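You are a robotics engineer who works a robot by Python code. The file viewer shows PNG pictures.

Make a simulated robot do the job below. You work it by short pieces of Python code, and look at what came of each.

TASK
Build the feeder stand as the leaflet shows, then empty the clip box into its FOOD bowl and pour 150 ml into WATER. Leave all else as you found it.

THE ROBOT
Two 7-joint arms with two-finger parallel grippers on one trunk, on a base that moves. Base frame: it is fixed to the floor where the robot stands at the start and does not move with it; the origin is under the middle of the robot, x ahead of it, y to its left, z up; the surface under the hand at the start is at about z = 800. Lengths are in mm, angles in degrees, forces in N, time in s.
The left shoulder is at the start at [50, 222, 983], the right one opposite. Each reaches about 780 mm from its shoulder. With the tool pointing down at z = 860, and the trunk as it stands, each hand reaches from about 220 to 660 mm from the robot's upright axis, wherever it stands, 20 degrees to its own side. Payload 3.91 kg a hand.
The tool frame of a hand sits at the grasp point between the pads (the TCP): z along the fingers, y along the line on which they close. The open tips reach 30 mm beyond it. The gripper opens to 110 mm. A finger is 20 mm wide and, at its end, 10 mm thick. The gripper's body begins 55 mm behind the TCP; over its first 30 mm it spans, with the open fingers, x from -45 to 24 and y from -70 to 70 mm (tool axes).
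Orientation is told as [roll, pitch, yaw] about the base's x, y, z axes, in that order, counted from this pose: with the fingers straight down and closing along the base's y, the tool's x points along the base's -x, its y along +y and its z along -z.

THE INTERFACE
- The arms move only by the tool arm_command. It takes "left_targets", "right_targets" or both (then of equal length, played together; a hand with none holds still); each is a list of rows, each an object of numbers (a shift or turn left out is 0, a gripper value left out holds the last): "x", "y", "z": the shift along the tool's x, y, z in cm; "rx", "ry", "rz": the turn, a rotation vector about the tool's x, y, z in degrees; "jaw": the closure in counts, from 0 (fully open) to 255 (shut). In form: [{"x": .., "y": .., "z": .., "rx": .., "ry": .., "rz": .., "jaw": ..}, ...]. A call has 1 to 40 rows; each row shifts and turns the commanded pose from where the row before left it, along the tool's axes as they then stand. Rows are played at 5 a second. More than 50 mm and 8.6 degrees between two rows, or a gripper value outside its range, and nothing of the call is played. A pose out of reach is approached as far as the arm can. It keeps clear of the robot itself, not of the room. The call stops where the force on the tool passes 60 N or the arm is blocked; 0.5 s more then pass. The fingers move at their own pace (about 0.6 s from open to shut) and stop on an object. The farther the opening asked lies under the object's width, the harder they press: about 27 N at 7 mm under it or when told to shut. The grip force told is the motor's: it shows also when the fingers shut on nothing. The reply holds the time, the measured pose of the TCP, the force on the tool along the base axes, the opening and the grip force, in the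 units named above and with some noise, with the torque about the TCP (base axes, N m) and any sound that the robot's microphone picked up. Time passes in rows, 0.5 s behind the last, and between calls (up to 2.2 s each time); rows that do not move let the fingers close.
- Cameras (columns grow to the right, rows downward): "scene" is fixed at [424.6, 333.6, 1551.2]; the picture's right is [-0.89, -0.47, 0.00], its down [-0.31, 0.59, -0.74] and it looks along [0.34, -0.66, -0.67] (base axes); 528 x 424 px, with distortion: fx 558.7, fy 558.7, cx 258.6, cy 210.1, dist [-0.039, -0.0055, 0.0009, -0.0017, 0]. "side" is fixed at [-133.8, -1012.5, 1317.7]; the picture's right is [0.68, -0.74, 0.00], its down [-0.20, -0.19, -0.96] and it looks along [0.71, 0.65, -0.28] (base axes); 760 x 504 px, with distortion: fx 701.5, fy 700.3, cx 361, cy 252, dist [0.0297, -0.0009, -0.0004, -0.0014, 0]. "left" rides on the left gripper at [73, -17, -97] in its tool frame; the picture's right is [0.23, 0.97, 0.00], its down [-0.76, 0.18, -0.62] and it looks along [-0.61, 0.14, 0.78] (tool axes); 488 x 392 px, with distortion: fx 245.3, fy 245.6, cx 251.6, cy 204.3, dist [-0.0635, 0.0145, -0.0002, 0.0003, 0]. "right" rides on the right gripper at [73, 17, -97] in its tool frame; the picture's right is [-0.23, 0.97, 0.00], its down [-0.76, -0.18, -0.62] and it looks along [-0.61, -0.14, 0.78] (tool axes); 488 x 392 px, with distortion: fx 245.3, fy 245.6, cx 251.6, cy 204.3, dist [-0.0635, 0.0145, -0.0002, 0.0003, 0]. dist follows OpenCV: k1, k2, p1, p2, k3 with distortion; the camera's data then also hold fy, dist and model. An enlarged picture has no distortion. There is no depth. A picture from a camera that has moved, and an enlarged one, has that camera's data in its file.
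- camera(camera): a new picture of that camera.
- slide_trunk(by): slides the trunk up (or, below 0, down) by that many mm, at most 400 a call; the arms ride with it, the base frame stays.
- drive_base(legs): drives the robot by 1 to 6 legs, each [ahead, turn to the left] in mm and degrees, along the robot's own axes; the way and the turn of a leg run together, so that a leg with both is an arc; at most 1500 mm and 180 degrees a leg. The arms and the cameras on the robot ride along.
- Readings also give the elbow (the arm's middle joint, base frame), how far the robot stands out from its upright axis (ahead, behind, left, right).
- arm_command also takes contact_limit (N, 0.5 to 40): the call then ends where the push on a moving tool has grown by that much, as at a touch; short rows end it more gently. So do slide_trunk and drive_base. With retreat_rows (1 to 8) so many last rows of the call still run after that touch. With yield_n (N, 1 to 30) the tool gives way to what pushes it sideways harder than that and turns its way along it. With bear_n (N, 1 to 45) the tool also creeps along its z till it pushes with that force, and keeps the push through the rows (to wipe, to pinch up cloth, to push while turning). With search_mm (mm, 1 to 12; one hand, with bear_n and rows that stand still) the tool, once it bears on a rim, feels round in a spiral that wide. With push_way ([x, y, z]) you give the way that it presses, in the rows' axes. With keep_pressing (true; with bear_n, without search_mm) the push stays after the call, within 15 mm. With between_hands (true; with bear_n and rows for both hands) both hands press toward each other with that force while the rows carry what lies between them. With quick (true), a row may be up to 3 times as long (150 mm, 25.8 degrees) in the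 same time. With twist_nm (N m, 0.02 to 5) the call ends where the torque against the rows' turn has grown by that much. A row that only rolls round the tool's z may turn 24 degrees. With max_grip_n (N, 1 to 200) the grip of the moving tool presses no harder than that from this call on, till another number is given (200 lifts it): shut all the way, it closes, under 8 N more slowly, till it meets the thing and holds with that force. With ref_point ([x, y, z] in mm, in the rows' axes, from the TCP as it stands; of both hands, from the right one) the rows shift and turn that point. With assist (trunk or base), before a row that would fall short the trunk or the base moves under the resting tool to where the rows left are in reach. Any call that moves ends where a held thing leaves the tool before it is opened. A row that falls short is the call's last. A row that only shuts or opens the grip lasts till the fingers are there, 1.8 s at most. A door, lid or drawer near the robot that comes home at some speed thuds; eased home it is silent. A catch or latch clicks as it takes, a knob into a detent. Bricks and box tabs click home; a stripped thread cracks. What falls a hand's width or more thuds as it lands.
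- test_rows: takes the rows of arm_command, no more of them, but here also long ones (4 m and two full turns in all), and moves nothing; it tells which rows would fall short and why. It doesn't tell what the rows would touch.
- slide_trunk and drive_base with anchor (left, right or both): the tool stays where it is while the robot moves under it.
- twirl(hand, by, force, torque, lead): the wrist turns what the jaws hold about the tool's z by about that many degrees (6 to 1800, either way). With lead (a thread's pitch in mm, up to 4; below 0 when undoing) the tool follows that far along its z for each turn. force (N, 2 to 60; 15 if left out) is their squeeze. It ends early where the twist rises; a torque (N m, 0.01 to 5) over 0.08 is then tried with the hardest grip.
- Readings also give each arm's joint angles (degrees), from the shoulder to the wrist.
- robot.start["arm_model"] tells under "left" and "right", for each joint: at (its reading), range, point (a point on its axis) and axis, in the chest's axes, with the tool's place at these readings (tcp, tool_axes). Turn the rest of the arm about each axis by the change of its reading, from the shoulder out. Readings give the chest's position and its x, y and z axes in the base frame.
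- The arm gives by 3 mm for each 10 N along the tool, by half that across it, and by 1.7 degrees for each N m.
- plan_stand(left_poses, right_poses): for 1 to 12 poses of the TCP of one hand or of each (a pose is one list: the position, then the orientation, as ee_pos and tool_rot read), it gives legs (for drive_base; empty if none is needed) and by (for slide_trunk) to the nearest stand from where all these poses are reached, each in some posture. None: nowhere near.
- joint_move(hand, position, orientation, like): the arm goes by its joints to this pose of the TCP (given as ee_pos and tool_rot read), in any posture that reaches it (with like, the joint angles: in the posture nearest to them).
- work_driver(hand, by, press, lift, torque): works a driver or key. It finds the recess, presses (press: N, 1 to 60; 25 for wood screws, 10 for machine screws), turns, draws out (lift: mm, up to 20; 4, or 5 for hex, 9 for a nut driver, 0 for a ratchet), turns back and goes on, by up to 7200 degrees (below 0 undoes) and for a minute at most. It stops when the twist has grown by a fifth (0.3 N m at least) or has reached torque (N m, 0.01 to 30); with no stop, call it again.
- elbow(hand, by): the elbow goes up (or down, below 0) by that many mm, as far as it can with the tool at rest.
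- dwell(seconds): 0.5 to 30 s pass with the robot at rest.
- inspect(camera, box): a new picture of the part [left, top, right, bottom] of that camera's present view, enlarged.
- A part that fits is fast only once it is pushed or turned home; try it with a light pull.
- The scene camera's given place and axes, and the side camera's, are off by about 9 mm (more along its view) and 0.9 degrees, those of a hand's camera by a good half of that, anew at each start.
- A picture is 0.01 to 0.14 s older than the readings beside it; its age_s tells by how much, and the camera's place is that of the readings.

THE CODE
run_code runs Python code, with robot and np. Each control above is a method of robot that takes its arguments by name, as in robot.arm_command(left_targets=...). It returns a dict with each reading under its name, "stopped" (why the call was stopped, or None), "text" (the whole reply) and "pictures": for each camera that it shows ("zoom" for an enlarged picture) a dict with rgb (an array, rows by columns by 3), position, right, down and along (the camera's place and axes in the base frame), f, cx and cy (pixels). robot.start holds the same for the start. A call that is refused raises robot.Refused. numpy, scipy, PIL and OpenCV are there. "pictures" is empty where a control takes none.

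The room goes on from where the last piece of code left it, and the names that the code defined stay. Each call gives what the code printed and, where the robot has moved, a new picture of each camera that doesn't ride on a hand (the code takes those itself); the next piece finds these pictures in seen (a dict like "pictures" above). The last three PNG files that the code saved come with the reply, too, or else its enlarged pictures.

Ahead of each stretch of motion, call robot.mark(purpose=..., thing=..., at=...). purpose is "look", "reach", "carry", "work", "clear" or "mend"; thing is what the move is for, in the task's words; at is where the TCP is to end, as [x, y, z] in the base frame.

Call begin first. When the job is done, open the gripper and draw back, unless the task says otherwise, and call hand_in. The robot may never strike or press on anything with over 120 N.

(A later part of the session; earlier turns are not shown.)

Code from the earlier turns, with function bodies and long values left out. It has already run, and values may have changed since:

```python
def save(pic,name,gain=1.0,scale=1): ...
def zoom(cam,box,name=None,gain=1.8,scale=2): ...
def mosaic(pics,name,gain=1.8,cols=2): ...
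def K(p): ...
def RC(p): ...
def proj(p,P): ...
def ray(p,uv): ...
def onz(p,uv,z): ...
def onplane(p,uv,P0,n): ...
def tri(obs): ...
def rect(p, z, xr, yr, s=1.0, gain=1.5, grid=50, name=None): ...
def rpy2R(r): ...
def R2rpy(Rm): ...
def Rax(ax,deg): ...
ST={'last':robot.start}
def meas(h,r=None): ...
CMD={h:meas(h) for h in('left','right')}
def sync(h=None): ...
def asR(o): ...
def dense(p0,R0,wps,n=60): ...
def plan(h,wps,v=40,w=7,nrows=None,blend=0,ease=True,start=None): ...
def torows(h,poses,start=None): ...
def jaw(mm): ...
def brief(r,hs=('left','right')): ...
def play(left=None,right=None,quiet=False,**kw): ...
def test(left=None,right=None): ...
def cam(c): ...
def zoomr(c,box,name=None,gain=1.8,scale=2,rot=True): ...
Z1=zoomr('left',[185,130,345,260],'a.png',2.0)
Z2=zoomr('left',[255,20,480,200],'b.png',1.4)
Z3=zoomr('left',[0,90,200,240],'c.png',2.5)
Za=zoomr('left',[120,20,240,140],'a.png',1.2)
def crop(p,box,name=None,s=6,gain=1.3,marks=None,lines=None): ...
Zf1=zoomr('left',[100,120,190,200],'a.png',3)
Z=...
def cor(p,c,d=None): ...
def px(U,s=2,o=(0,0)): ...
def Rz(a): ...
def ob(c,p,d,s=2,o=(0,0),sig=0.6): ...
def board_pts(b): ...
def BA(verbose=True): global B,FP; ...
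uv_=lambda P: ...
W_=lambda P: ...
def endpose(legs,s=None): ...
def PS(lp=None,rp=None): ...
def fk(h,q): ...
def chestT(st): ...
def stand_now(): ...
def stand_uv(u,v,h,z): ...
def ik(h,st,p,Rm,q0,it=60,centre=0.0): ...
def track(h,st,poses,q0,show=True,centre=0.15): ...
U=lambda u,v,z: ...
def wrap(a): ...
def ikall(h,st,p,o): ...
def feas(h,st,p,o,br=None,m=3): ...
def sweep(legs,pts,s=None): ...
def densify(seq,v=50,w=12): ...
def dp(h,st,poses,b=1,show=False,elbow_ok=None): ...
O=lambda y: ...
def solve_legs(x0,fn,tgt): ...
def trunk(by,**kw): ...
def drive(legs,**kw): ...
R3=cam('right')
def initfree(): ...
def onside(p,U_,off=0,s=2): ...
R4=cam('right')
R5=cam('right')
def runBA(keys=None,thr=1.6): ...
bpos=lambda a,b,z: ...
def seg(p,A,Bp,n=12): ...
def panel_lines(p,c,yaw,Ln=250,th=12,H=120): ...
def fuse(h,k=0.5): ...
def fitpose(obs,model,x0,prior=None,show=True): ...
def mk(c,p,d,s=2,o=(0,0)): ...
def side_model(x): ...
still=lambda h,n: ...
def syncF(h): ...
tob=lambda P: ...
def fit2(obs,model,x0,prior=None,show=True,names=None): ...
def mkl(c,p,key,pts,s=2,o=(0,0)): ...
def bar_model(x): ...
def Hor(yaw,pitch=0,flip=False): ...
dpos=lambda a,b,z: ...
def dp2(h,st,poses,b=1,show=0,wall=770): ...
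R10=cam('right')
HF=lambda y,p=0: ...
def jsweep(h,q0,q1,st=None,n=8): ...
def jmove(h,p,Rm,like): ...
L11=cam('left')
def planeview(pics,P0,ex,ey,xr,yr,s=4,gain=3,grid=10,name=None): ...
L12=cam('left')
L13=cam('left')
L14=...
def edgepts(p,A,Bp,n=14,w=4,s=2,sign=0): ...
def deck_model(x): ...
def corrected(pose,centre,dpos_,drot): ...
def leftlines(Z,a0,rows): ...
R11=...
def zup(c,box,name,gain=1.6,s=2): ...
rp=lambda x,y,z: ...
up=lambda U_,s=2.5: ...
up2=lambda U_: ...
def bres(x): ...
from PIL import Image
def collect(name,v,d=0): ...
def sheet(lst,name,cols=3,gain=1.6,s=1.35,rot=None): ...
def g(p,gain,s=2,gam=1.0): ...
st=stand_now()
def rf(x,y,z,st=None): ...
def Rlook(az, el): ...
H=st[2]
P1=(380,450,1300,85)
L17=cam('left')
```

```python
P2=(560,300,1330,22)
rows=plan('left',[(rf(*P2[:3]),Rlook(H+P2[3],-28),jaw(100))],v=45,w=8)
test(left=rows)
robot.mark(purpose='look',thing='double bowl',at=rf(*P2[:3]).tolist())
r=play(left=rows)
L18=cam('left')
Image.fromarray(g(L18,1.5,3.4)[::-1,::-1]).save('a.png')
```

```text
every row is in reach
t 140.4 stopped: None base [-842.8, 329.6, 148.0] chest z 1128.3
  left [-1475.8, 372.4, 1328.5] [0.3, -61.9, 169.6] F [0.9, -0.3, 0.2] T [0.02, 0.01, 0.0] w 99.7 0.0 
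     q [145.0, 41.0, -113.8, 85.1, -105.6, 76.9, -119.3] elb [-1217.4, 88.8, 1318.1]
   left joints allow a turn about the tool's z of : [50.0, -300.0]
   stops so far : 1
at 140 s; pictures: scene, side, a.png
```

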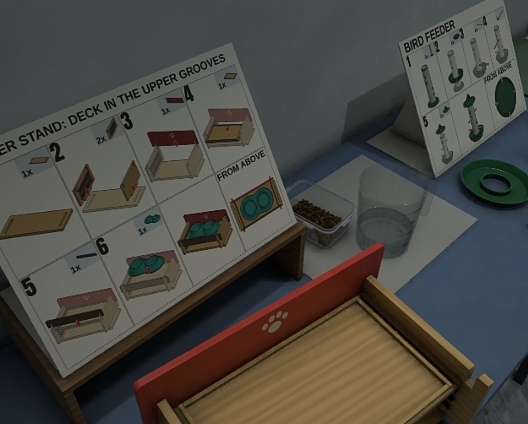

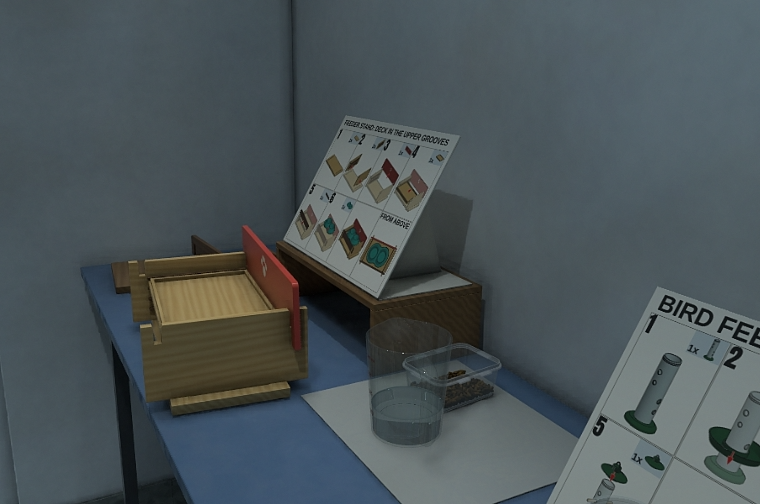

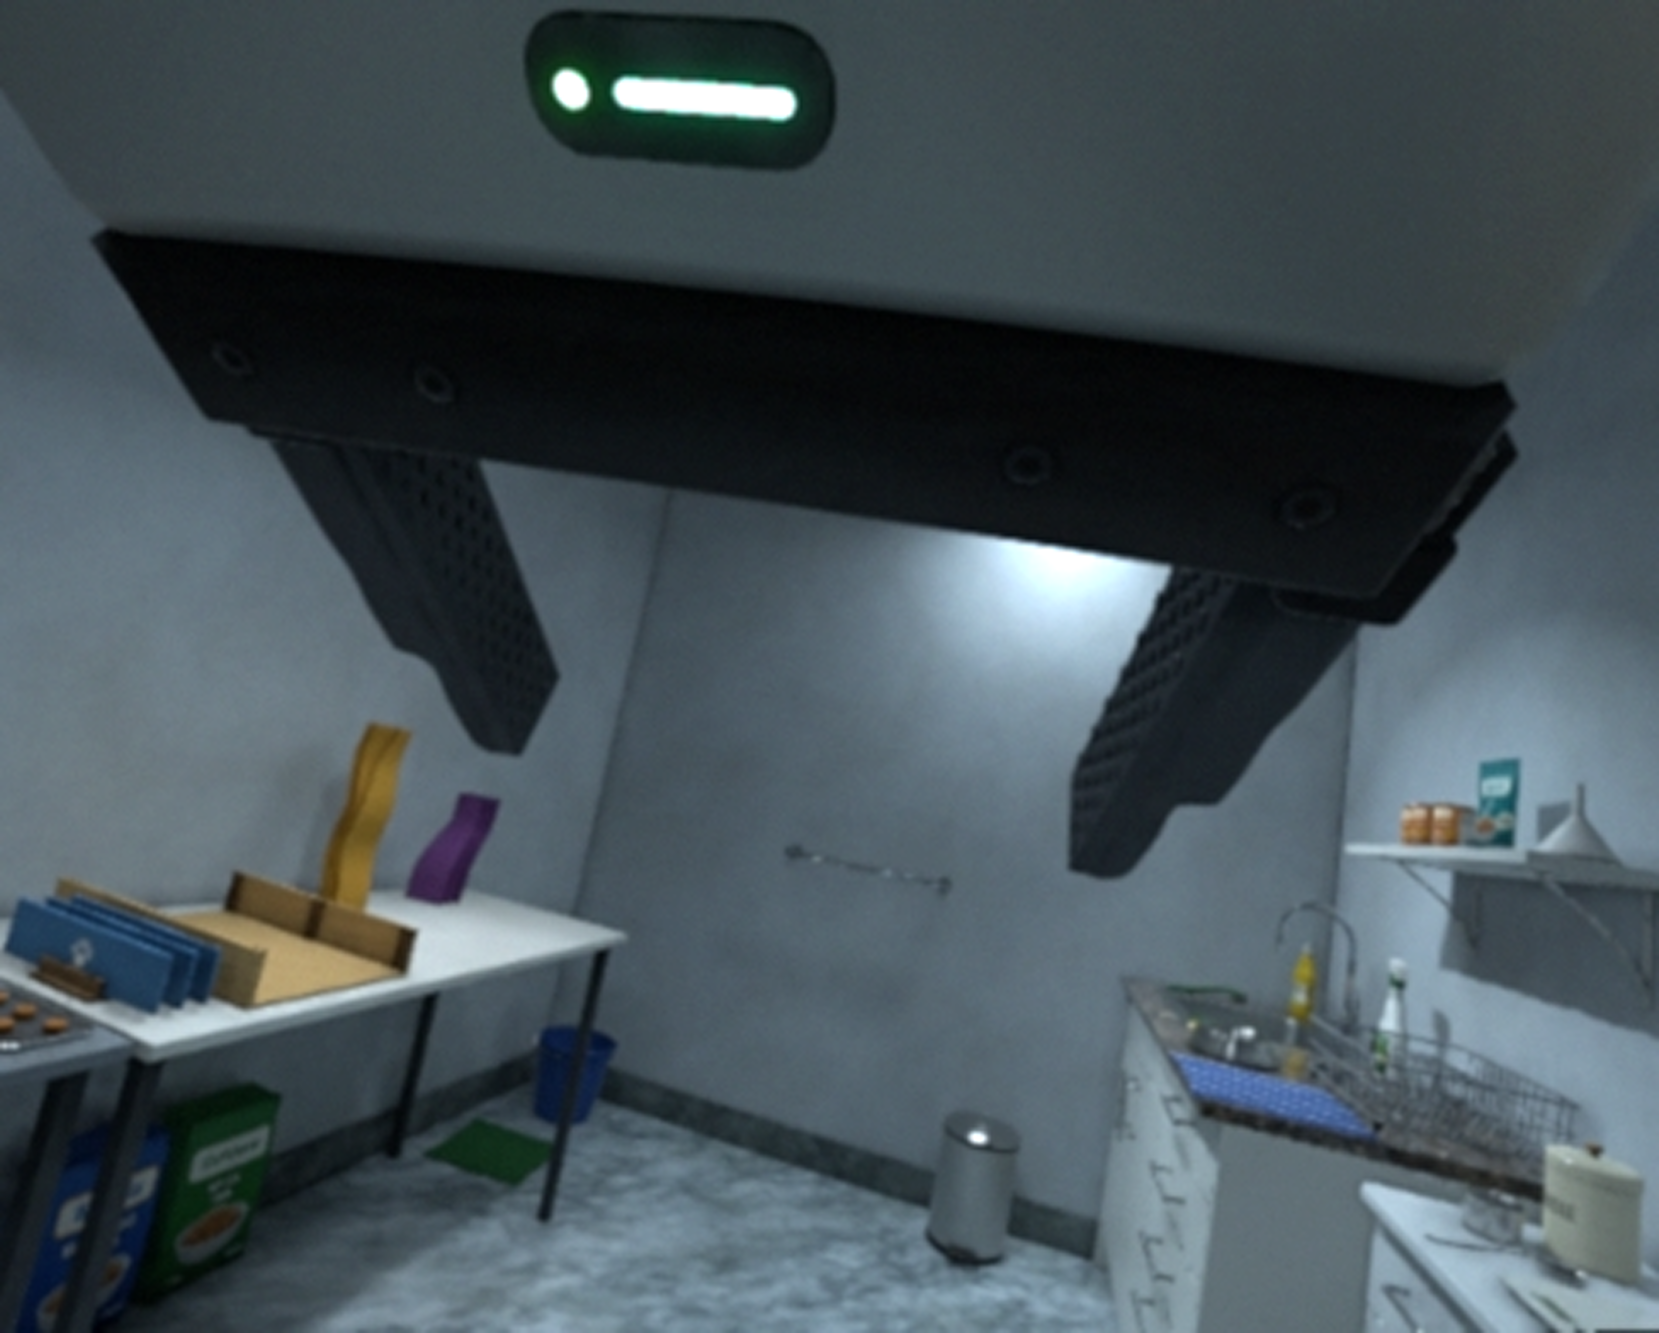

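```python
def zup2(box,name,gain=1.7,s=2.6):
    # box given in the upside-down 3.4x picture
    l,t,r_,b=box
    bb=[488-r_/3.4,392-b/3.4,488-l/3.4,392-t/3.4]
    bb=[max(0,bb[0]),max(0,bb[1]),min(488,bb[2]),min(392,bb[3])]
    z=robot.inspect(camera='left',box=[int(round(x)) for x in bb])['pictures']['zoom']
    Image.fromarray(g(z,gain,s)[::-1,::-1]).save(name); return z
Zk1=zup2([1100,880,1659,1333],'a.png',1.8,3)
Zk2=zup2([1300,700,1659,1000],'b.png',1.8)
Zk3=zup2([0,700,750,1333],'c.png',1.8)
```

```text
at 140 s; pictures: a.png, b.png, c.png
```

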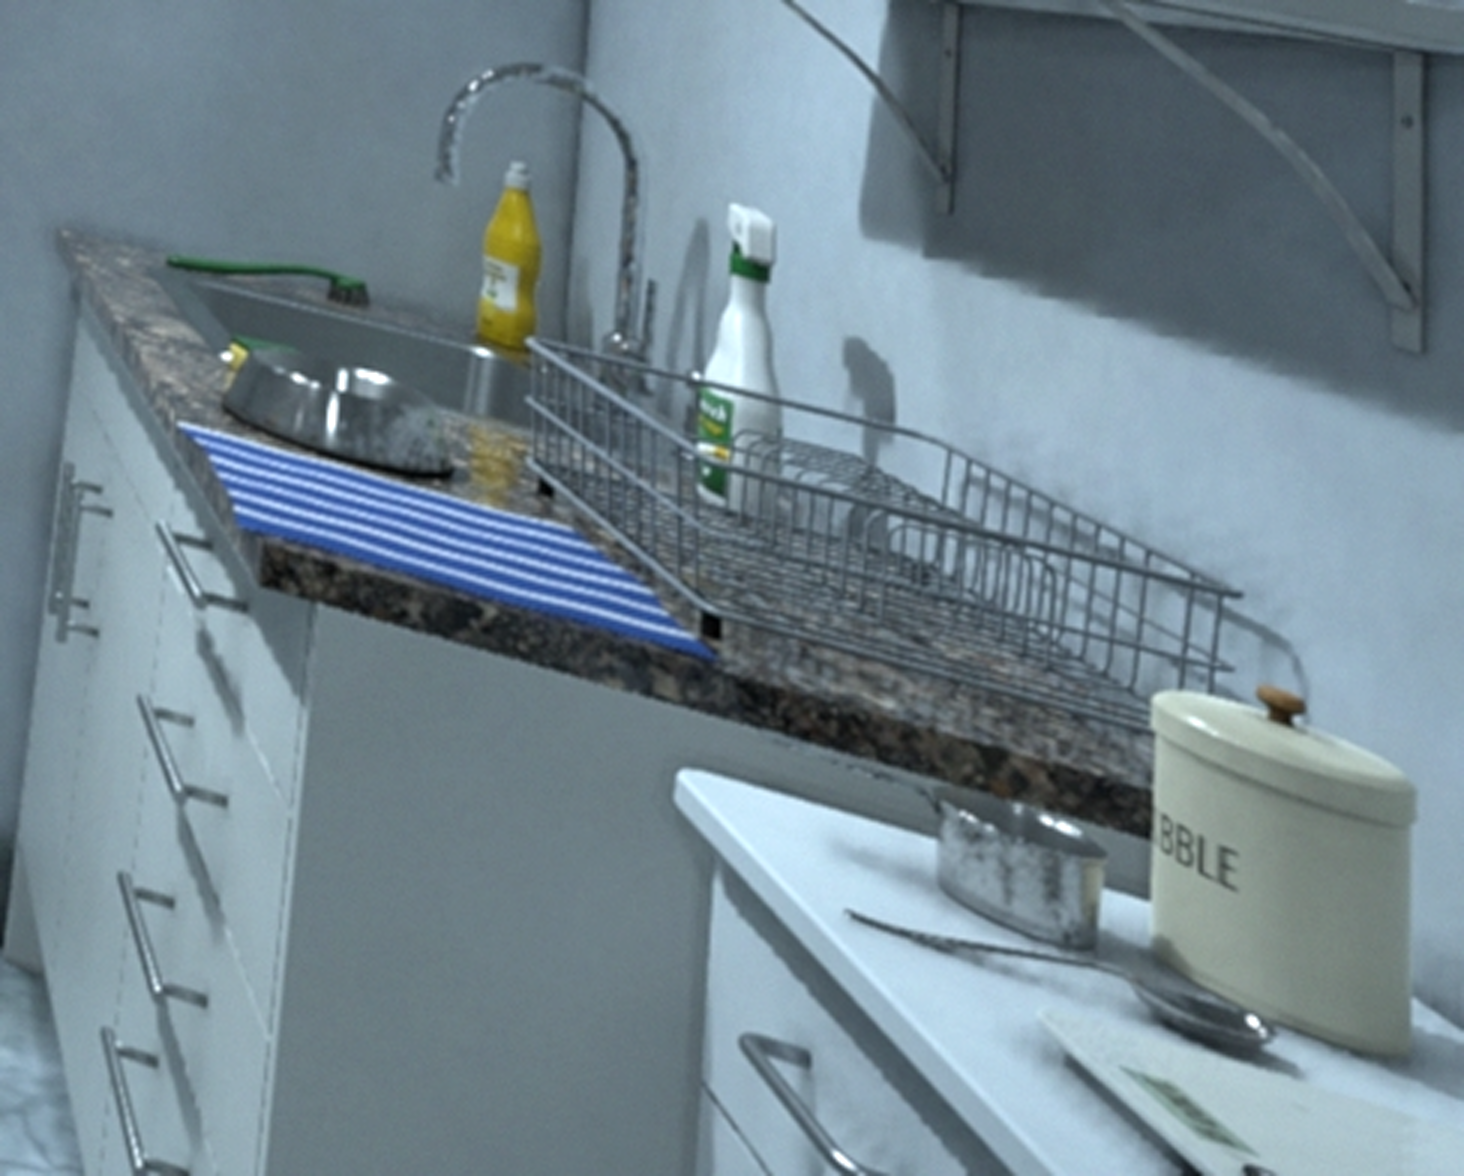

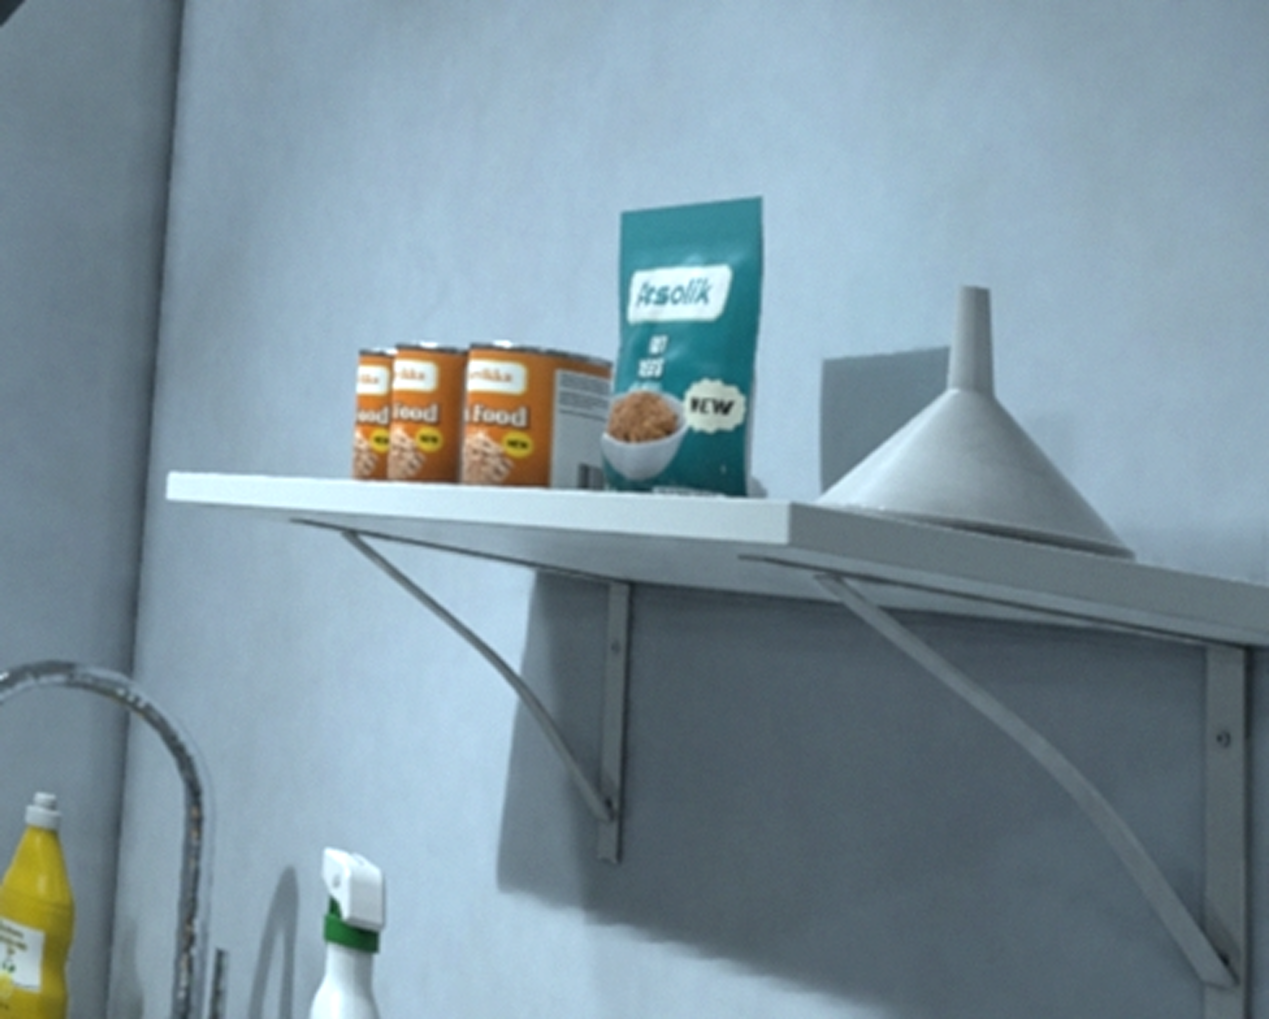

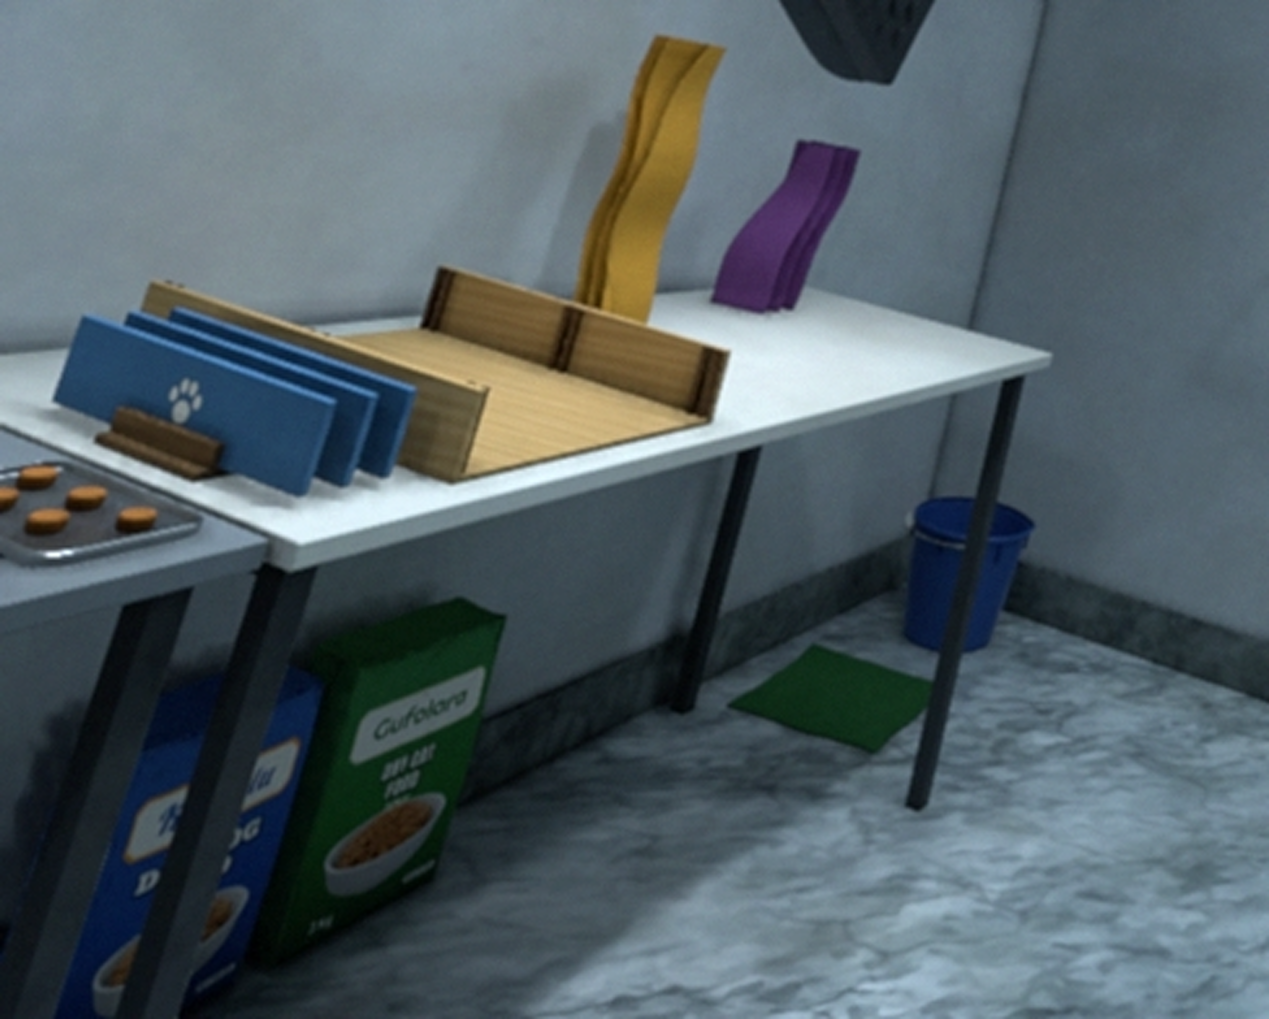

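```python
sheet([Z,Z1,Z2,Z3,Za,Zf1],'a.png',cols=3,gain=1.9,rot=[1]*6)
za_=robot.inspect(camera='right',box=[115,20,260,200])['pictures']['zoom']
zb_=robot.inspect(camera='right',box=[240,5,400,200])['pictures']['zoom']
Image.fromarray(g(za_,1.4,3)).save('b.png'); Image.fromarray(g(zb_,1.4,3)).save('c.png')
```

```text
at 140 s; pictures: a.png, b.png, c.png
```

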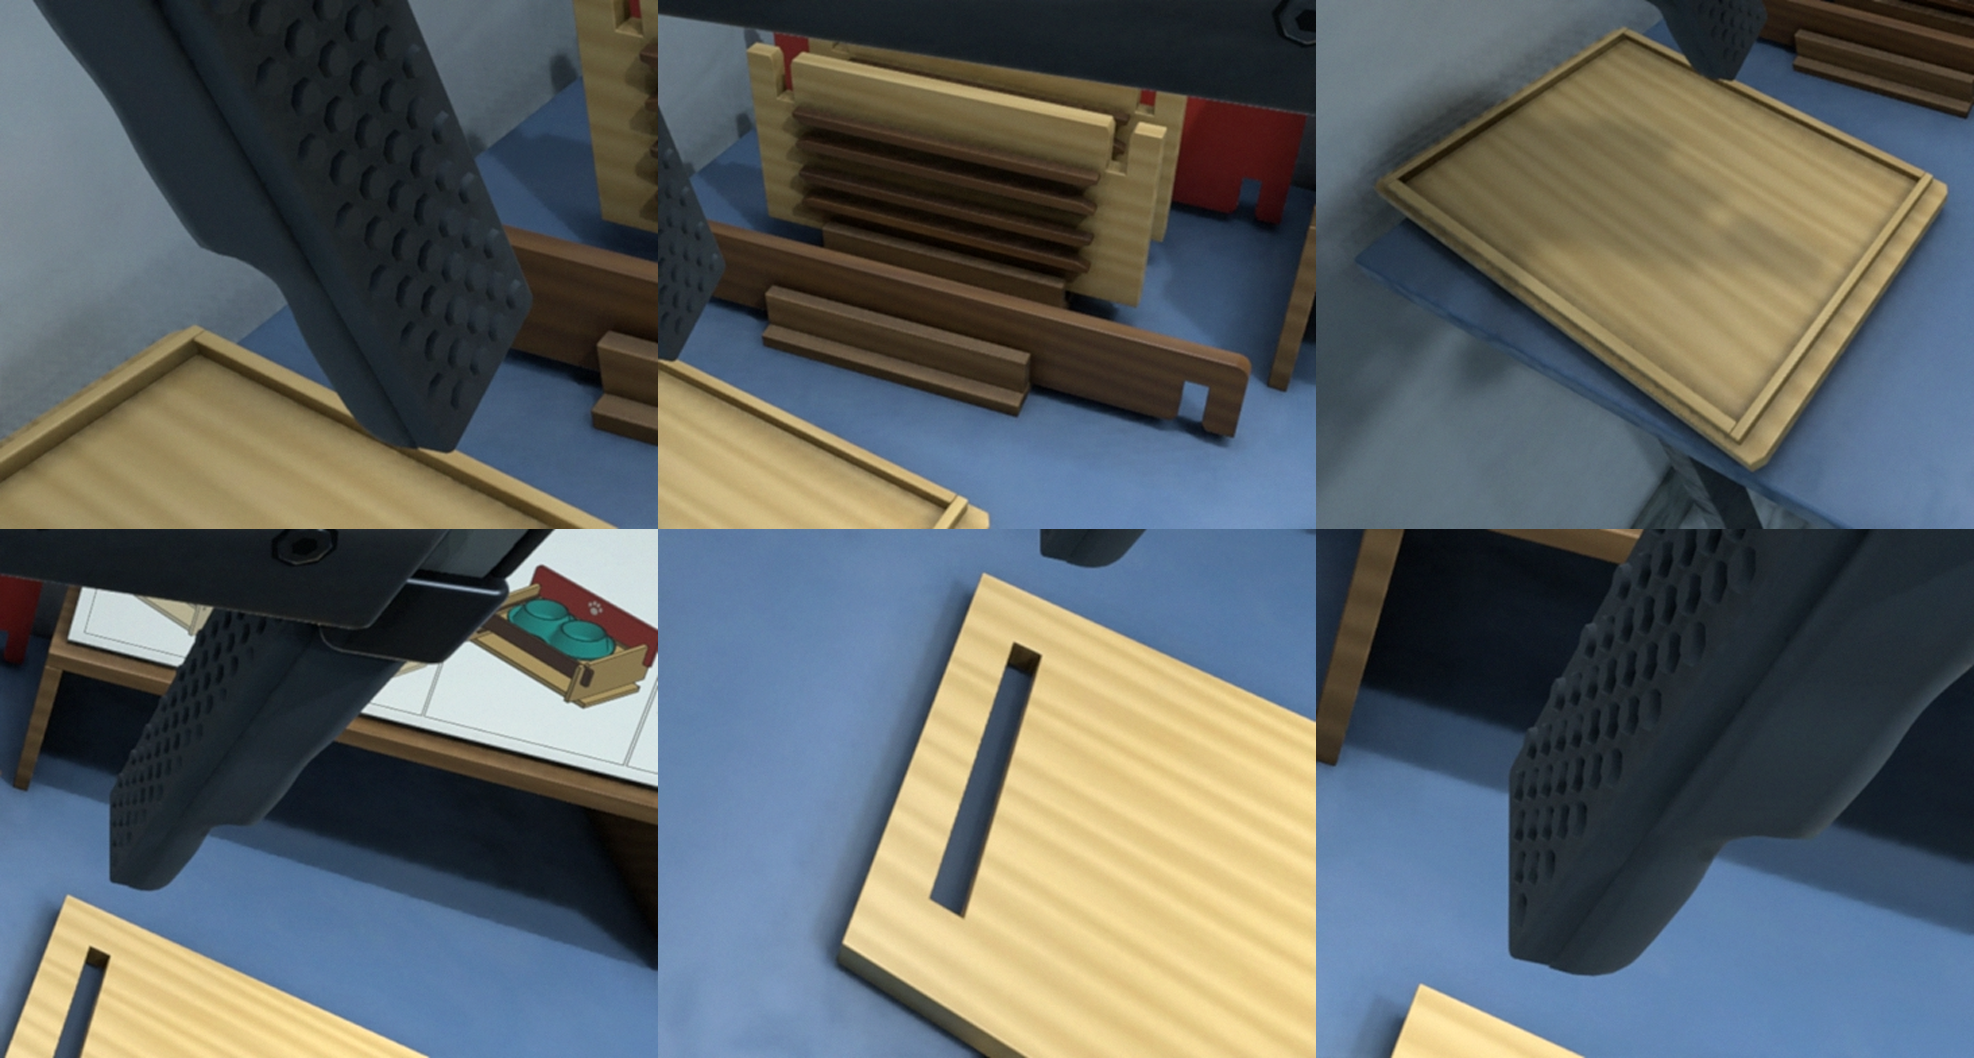

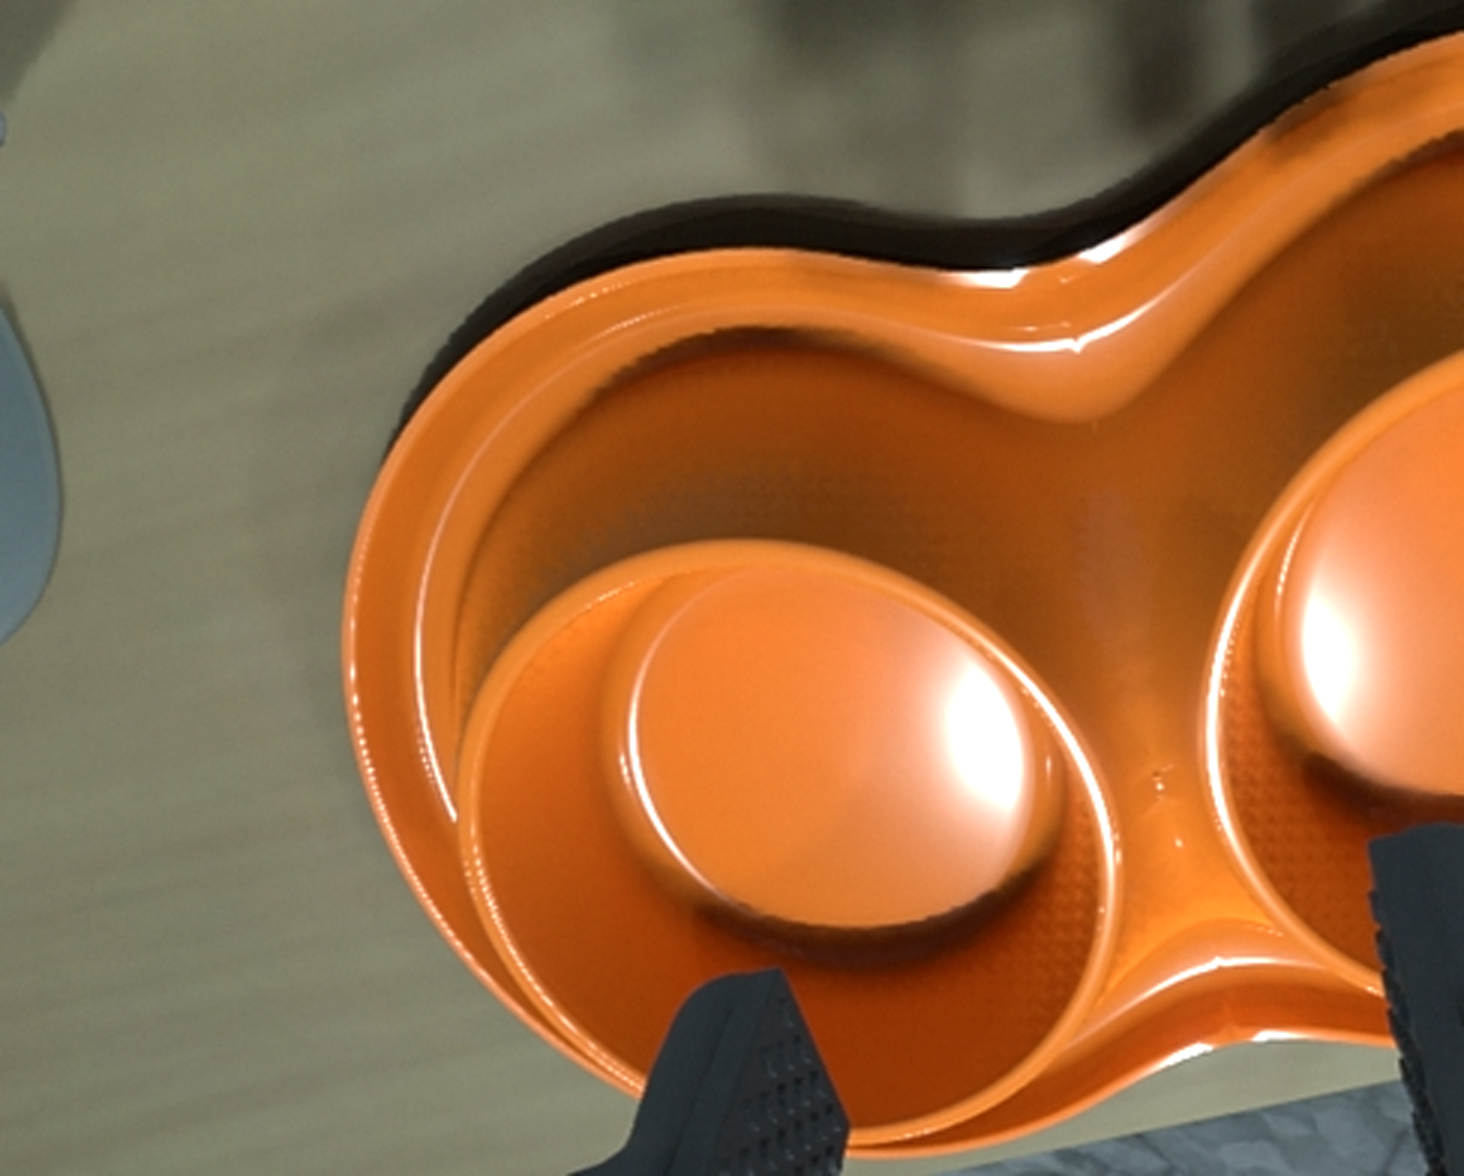

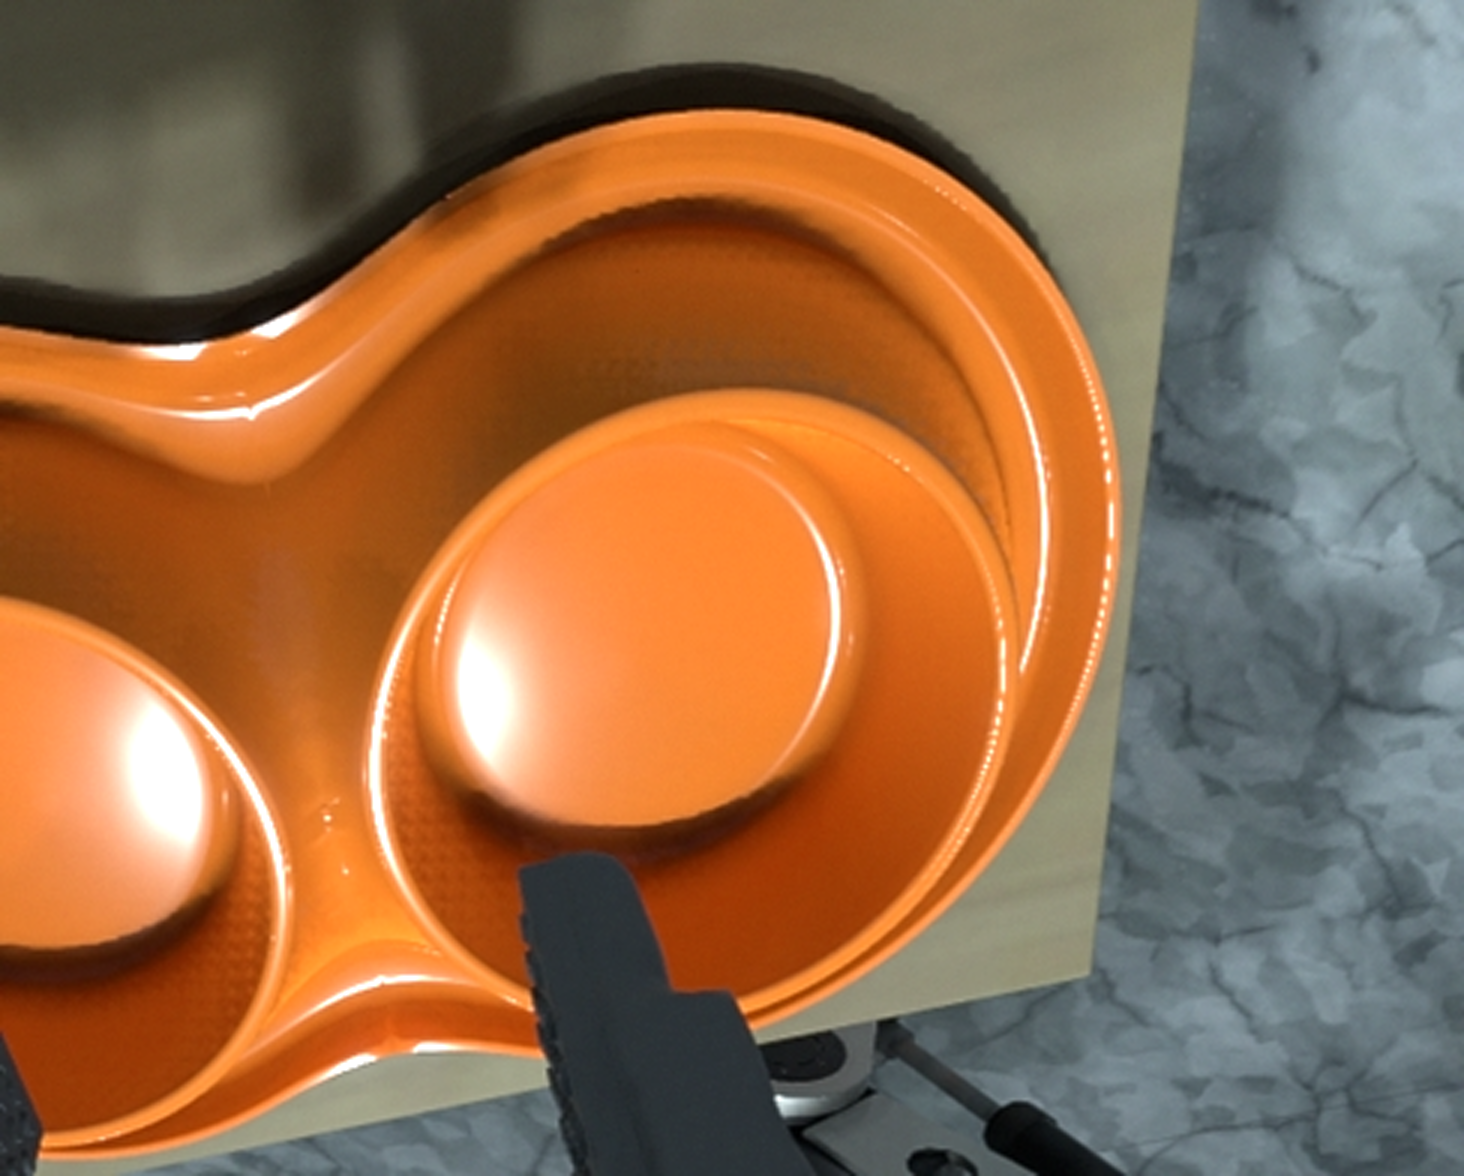

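```python
def rot90(p,k):
    q=dict(p); q['rgb']=np.ascontiguousarray(np.rot90(p['rgb'],k)); return q
ims=[]
for p in (L11,L12,L13,L14):
    im=g(p,2.0,1.25,0.8); k=1 if p['right'][2]>0 else -1
    ims.append(np.rot90(im,k))
Image.fromarray(np.hstack(ims)).save('a.png')
sheet([R5,R10,R4,R3],'b.png',cols=2,s=1.8,gain=1.8)
Image.fromarray(g(R11,1.7,3.4)[::-1,::-1]).save('c.png')
```

```text
at 140 s; pictures: a.png, b.png, c.png
```

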